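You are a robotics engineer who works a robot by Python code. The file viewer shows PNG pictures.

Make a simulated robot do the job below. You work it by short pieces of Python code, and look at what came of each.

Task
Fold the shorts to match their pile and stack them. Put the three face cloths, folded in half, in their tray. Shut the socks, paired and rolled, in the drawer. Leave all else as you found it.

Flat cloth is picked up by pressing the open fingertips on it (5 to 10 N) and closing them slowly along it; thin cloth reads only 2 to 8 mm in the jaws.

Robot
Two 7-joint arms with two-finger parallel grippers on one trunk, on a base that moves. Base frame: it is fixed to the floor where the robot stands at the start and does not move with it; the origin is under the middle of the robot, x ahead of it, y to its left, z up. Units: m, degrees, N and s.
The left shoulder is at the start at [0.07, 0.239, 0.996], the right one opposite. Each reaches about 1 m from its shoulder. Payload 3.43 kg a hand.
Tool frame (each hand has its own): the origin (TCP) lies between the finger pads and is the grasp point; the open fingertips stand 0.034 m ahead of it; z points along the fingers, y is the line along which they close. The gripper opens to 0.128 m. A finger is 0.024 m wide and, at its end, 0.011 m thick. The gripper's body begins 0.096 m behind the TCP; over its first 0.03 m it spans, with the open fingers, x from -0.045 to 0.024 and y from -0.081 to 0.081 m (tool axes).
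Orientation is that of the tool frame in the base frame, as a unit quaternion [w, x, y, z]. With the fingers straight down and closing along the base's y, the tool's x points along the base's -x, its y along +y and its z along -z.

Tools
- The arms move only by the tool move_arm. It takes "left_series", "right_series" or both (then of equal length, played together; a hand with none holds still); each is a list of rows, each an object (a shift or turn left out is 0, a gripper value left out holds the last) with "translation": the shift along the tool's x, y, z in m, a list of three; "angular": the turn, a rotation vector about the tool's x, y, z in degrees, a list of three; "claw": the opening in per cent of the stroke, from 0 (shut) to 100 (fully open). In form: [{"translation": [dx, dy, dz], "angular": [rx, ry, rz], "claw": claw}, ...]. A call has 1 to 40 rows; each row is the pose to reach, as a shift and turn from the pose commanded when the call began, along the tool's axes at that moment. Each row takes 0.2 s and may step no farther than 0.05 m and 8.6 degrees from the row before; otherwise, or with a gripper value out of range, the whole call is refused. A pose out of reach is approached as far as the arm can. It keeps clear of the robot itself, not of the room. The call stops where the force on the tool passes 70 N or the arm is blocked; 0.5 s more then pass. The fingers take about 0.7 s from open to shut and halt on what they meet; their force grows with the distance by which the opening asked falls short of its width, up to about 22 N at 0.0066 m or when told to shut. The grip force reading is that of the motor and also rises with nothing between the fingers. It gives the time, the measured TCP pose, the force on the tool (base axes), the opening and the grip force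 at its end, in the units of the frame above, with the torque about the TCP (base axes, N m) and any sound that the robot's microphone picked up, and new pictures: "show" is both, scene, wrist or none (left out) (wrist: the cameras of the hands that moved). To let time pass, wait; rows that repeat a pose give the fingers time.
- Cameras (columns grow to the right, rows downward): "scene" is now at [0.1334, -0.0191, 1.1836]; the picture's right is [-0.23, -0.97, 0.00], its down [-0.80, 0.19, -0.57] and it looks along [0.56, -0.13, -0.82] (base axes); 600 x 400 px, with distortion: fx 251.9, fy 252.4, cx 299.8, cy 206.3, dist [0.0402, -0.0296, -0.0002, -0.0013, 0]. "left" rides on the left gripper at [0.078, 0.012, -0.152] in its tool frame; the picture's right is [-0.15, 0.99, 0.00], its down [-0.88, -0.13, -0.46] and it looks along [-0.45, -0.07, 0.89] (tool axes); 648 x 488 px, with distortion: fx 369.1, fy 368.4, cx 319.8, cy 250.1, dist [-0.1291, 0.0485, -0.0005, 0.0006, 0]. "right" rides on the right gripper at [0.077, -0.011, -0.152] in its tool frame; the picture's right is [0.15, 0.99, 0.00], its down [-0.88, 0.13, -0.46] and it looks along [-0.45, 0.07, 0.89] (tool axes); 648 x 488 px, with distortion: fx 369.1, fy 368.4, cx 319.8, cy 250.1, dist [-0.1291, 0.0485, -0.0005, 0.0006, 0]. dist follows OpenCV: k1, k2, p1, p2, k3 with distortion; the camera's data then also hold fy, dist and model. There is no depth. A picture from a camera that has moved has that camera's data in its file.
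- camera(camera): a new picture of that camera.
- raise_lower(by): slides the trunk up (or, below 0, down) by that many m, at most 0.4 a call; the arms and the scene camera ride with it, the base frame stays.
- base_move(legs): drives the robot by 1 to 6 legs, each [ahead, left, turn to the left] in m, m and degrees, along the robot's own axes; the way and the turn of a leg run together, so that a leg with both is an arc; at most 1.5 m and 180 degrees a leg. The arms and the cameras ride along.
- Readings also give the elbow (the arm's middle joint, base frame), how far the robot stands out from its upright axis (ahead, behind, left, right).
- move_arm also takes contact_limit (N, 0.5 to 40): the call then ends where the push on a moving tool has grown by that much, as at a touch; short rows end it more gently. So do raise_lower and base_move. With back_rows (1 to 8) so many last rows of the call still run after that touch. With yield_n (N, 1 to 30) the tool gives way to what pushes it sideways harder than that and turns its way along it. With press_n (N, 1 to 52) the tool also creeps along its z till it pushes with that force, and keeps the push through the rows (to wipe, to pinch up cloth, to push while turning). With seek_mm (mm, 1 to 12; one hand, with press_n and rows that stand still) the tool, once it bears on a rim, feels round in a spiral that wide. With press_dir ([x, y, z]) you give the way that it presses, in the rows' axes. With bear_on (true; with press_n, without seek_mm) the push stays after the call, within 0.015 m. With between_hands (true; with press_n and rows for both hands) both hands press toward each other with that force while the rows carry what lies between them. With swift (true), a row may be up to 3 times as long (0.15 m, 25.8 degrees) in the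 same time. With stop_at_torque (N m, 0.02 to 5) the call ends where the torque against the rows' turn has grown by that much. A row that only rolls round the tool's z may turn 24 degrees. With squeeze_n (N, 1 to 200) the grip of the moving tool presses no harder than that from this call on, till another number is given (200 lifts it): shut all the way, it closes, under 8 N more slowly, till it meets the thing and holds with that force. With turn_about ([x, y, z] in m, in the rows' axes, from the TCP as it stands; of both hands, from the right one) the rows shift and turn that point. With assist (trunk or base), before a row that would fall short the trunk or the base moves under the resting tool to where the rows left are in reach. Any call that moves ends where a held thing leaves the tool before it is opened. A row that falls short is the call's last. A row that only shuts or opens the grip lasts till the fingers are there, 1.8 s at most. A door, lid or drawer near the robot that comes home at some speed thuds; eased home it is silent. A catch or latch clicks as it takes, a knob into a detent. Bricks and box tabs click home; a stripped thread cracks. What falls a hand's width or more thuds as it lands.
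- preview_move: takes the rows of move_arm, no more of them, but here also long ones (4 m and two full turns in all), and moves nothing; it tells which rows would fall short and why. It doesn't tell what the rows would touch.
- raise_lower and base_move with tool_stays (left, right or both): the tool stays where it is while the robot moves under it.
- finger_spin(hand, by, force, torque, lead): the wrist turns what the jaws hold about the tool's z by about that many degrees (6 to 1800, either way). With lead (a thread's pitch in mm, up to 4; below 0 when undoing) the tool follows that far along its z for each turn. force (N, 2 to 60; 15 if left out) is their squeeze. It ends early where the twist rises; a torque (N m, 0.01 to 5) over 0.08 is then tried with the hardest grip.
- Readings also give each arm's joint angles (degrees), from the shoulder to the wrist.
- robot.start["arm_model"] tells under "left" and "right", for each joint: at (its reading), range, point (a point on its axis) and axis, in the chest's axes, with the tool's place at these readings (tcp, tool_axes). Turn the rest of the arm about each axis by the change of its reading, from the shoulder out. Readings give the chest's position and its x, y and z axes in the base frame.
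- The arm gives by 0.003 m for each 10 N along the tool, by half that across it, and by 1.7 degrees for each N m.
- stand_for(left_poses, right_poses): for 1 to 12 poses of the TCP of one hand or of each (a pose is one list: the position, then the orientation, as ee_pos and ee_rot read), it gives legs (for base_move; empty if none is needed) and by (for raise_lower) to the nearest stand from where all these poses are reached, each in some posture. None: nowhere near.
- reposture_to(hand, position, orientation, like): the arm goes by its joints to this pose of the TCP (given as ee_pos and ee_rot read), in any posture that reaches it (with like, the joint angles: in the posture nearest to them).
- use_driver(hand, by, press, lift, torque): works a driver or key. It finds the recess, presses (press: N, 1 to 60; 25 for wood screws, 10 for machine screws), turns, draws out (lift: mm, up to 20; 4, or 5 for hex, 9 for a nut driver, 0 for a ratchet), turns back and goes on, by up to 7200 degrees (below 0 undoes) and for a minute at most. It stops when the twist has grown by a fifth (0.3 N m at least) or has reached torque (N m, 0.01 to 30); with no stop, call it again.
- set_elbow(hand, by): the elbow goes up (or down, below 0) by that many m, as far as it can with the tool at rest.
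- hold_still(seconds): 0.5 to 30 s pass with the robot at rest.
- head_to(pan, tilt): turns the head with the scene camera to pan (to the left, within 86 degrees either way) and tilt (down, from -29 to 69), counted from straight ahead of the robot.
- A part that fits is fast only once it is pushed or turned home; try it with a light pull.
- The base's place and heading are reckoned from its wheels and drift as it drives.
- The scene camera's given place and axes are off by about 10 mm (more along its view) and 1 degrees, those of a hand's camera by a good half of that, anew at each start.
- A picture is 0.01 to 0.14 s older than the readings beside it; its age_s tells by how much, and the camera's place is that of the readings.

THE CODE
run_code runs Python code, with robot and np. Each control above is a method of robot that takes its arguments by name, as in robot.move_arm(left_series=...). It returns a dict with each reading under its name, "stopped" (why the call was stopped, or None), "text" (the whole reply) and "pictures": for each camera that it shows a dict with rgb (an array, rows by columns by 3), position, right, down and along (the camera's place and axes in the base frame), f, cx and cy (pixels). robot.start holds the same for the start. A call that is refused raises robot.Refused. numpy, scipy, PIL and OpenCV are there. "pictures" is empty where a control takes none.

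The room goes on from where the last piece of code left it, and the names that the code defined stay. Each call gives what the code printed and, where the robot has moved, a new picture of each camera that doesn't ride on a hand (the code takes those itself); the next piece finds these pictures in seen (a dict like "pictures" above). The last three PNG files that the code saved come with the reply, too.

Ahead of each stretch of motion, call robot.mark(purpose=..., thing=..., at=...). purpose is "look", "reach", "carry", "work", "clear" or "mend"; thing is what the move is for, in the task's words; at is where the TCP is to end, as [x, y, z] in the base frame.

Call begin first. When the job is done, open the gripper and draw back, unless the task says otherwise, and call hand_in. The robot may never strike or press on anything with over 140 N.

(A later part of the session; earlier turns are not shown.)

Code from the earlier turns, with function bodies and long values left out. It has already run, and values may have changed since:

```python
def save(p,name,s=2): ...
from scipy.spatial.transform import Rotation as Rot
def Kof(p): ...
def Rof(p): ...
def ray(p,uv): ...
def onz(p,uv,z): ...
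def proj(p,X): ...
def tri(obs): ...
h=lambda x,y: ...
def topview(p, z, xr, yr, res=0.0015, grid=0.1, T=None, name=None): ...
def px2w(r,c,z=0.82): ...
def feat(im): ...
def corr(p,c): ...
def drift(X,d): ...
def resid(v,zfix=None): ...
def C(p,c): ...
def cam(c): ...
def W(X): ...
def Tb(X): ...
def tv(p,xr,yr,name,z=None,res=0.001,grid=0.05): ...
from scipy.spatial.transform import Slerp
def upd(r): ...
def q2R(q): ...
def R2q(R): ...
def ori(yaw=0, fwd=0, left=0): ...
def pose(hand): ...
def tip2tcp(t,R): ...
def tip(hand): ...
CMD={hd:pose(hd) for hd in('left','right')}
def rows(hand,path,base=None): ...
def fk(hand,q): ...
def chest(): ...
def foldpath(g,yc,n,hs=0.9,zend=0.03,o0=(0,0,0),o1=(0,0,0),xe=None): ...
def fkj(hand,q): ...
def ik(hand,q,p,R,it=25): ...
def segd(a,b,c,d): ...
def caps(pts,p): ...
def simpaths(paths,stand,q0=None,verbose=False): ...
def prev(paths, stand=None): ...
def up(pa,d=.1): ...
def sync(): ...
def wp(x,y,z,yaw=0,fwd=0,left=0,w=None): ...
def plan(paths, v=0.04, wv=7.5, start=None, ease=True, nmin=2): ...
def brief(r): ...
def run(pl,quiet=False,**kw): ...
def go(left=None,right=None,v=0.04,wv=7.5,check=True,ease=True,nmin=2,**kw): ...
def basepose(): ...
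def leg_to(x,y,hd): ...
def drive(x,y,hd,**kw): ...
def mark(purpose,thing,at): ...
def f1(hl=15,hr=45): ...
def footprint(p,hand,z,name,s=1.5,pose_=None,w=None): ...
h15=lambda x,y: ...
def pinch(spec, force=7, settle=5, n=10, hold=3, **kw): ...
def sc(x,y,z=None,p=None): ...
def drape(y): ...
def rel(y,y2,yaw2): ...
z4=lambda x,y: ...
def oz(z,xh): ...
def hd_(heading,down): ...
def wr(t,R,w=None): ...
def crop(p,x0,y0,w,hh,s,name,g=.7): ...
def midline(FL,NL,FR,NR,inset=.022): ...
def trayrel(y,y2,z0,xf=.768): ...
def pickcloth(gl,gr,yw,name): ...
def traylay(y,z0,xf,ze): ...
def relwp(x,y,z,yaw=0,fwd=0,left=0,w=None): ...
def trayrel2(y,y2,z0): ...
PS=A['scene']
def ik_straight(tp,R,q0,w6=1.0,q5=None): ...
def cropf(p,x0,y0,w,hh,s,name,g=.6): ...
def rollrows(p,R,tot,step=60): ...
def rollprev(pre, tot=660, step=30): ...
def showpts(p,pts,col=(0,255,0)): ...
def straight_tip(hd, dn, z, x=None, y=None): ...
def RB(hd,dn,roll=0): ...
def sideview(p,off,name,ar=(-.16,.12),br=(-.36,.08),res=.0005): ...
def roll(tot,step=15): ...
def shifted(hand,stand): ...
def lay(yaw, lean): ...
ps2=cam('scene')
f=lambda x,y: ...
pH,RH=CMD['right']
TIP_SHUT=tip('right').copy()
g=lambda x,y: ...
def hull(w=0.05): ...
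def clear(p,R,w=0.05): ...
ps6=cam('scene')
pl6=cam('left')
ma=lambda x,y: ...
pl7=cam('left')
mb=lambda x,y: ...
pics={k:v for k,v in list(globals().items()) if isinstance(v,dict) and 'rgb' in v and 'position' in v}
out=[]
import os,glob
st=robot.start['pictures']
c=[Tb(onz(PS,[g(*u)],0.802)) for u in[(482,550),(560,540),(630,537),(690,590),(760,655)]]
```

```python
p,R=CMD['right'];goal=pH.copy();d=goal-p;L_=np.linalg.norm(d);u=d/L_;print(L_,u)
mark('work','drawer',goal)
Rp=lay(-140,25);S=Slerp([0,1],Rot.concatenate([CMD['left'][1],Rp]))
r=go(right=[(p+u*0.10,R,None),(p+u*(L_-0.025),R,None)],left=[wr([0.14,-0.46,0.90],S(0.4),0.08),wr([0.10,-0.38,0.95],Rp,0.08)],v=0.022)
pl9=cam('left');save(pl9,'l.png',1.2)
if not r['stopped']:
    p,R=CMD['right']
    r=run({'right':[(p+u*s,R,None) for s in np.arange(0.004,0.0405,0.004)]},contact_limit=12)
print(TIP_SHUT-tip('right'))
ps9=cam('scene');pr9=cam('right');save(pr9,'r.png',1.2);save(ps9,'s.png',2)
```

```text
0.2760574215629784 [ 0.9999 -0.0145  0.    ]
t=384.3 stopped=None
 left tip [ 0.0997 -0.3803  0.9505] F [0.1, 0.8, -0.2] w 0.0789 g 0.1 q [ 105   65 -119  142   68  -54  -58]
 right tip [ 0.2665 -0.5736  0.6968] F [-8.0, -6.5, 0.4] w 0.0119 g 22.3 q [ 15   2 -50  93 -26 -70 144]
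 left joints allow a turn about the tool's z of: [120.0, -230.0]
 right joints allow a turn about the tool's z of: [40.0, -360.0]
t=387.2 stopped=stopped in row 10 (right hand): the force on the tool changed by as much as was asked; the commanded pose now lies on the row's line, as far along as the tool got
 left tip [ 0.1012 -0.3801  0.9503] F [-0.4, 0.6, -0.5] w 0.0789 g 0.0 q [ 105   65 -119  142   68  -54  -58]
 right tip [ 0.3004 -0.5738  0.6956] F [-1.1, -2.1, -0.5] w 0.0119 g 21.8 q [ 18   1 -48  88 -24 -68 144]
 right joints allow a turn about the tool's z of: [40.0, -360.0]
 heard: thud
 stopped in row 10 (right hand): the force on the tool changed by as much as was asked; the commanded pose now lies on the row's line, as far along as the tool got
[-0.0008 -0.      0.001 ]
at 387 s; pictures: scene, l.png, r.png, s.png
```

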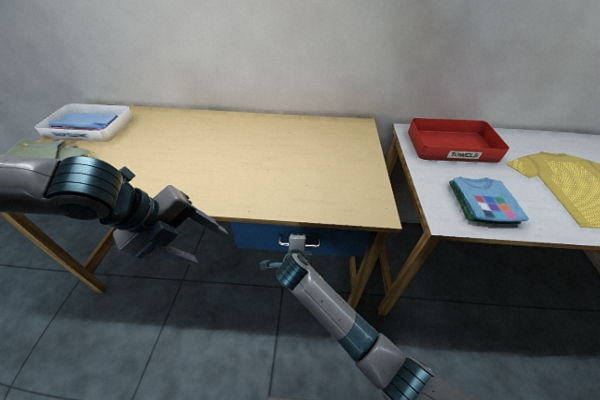

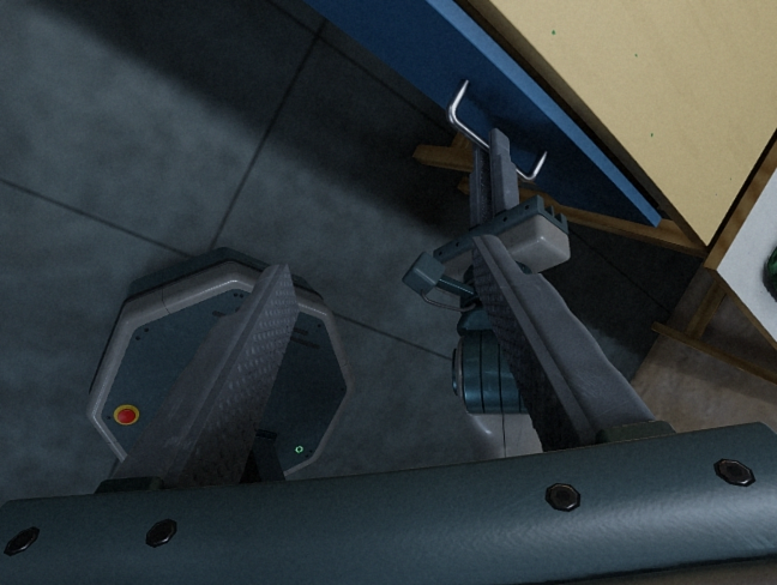

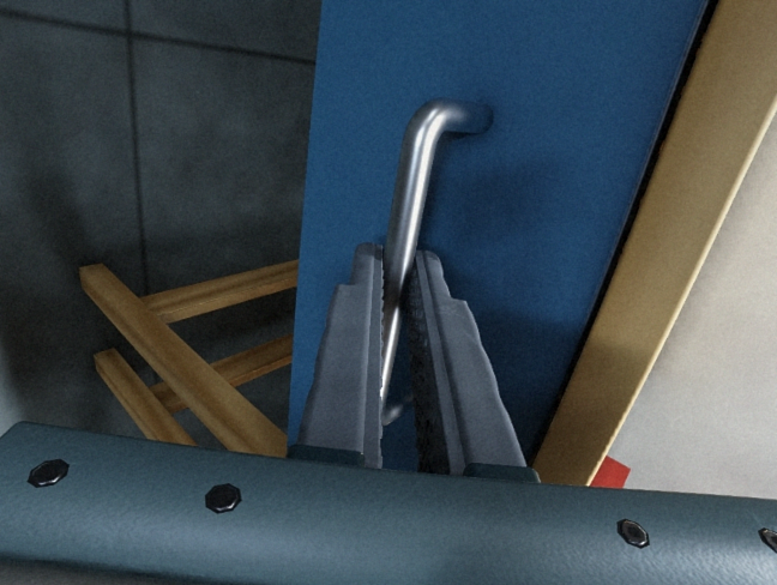

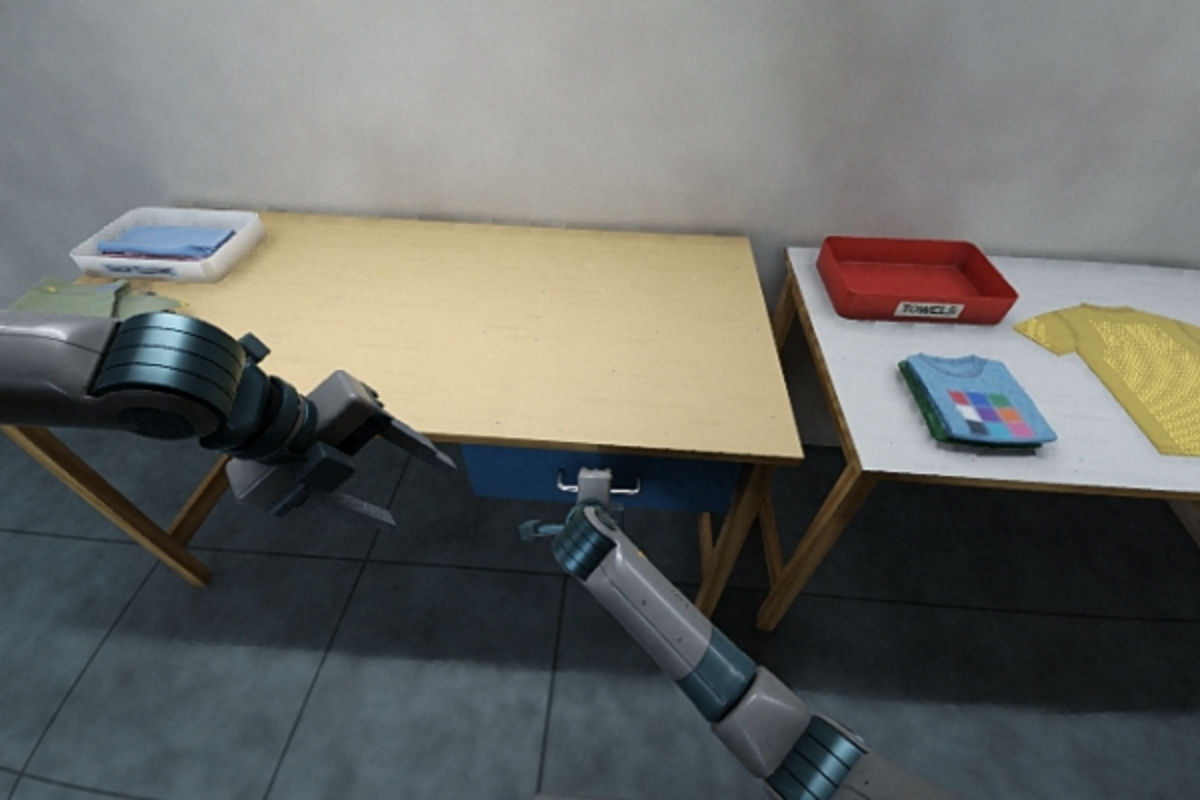

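```python
p,R=CMD['right'];z=R.apply([0,0,1])
end=p-0.16*z+[0,-0.10,0.03]
mark('clear','drawer handle',end)
r=run({'right':[(p,R,0.027)]},quiet=True)
r=go(right=[(p-0.04*z,R,0.027),(p-0.10*z+[0,-0.02,0.005],R,0.05),(end,R,0.08)],v=0.035)
psA=cam('scene');prA=cam('right');save(psA,'s.png',2);save(prA,'r.png',1.2)
a=ps2['rgb'][215:265,220:380];b=psA['rgb'][215:265,220:380];save(np.vstack([a,b]),'a.png',6)
```

```text
t=390.1 stopped=None
 left tip [ 0.1007 -0.3801  0.9504] F [-0.3, 0.7, -0.1] w 0.0789 g 0.0 q [ 105   65 -119  142   68  -54  -58]
 right tip [ 0.179  -0.6746  0.8294] F [2.3, -1.6, -1.0] w 0.0799 g 0.0 q [ 10  12 -46 130 -20 -93 133]
 right joints allow a turn about the tool's z of: [60.0, -360.0]
at 390 s; pictures: scene, s.png, r.png, a.png
```

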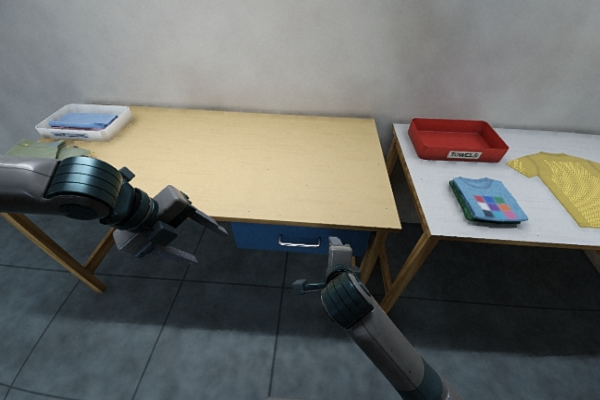

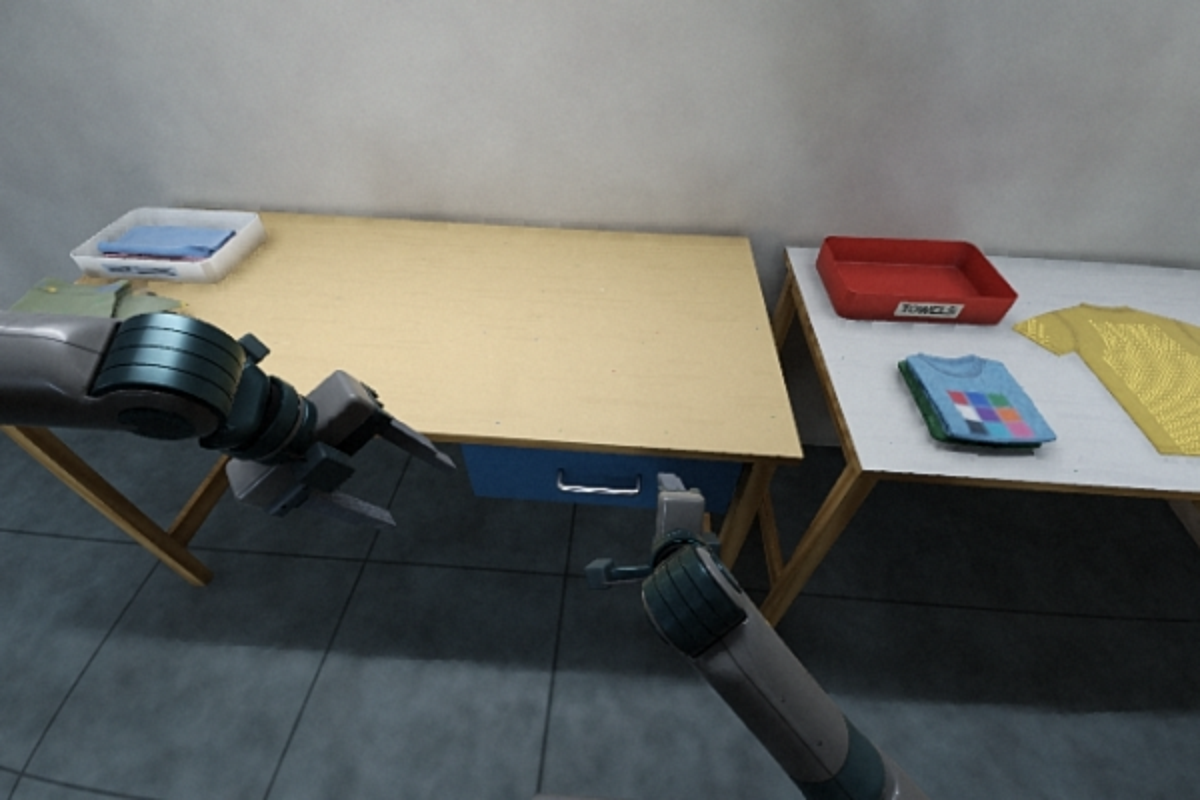

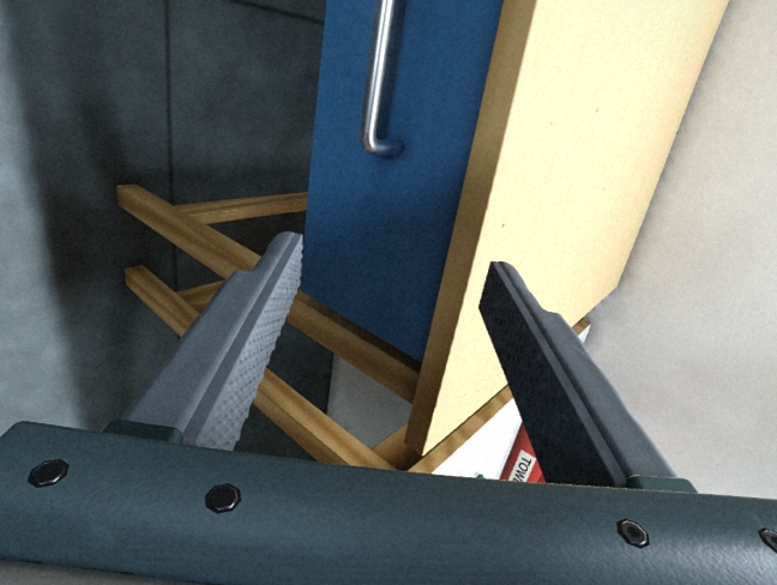

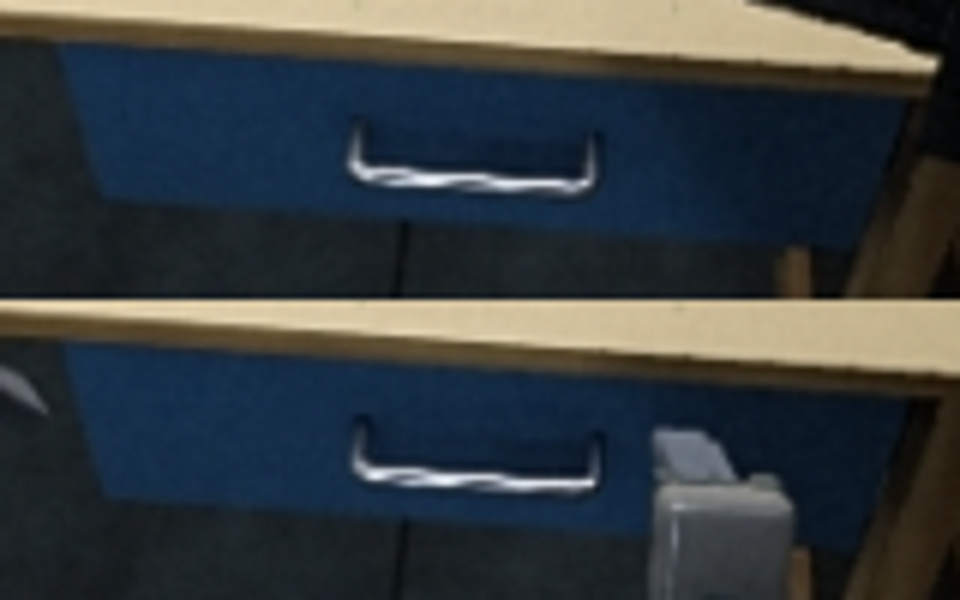

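```python
crop(ps6,0,90,150,115,7,'a.png',g=0.9);crop(psA,0,90,150,115,7,'b.png',g=0.9)
```

```text
at 390 s; pictures: a.png, b.png
```

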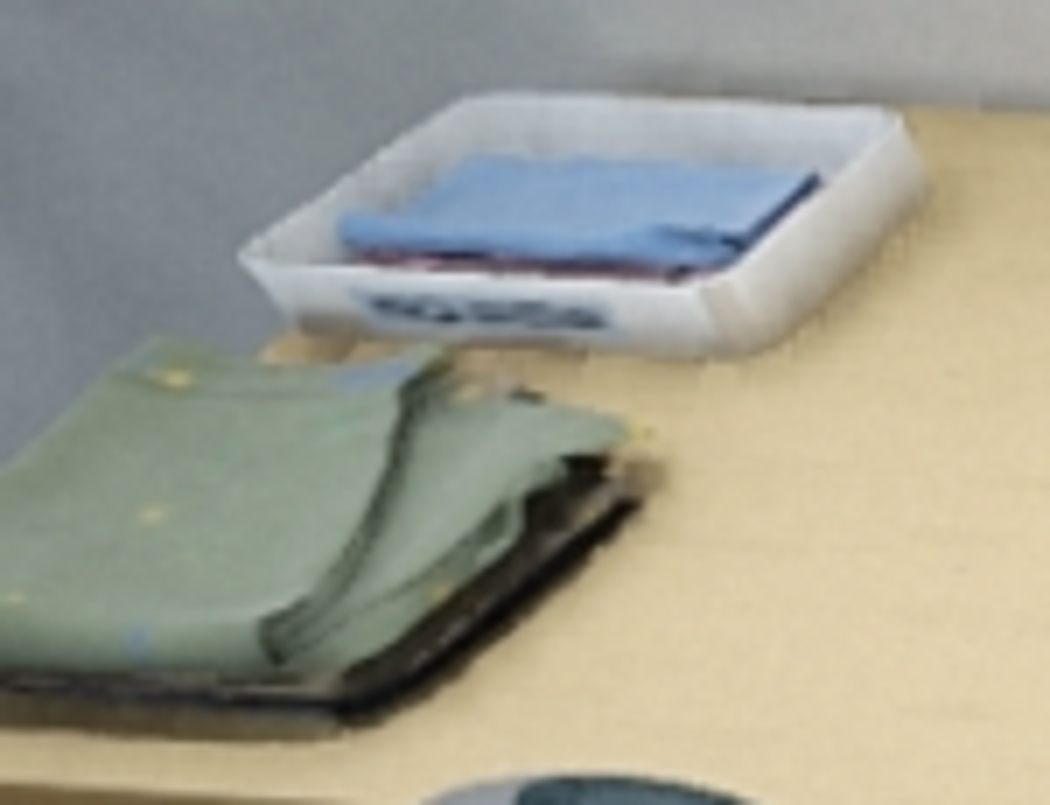

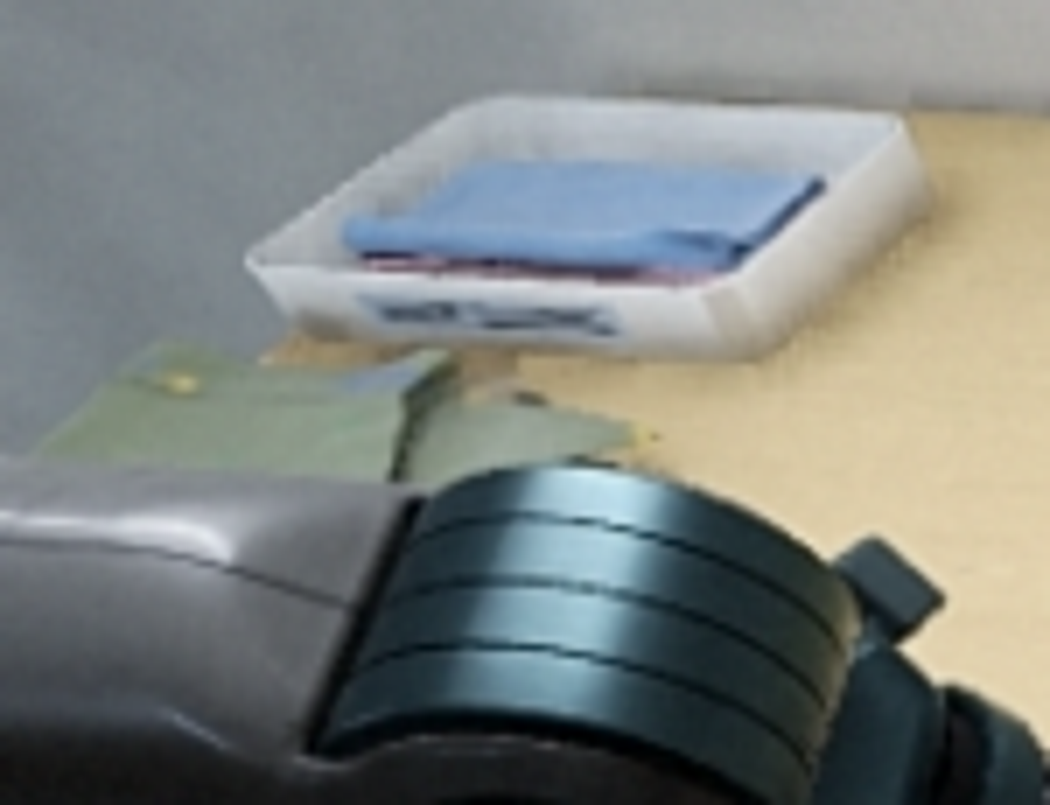

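Request:
hand_in()

```text
Handed in.
```

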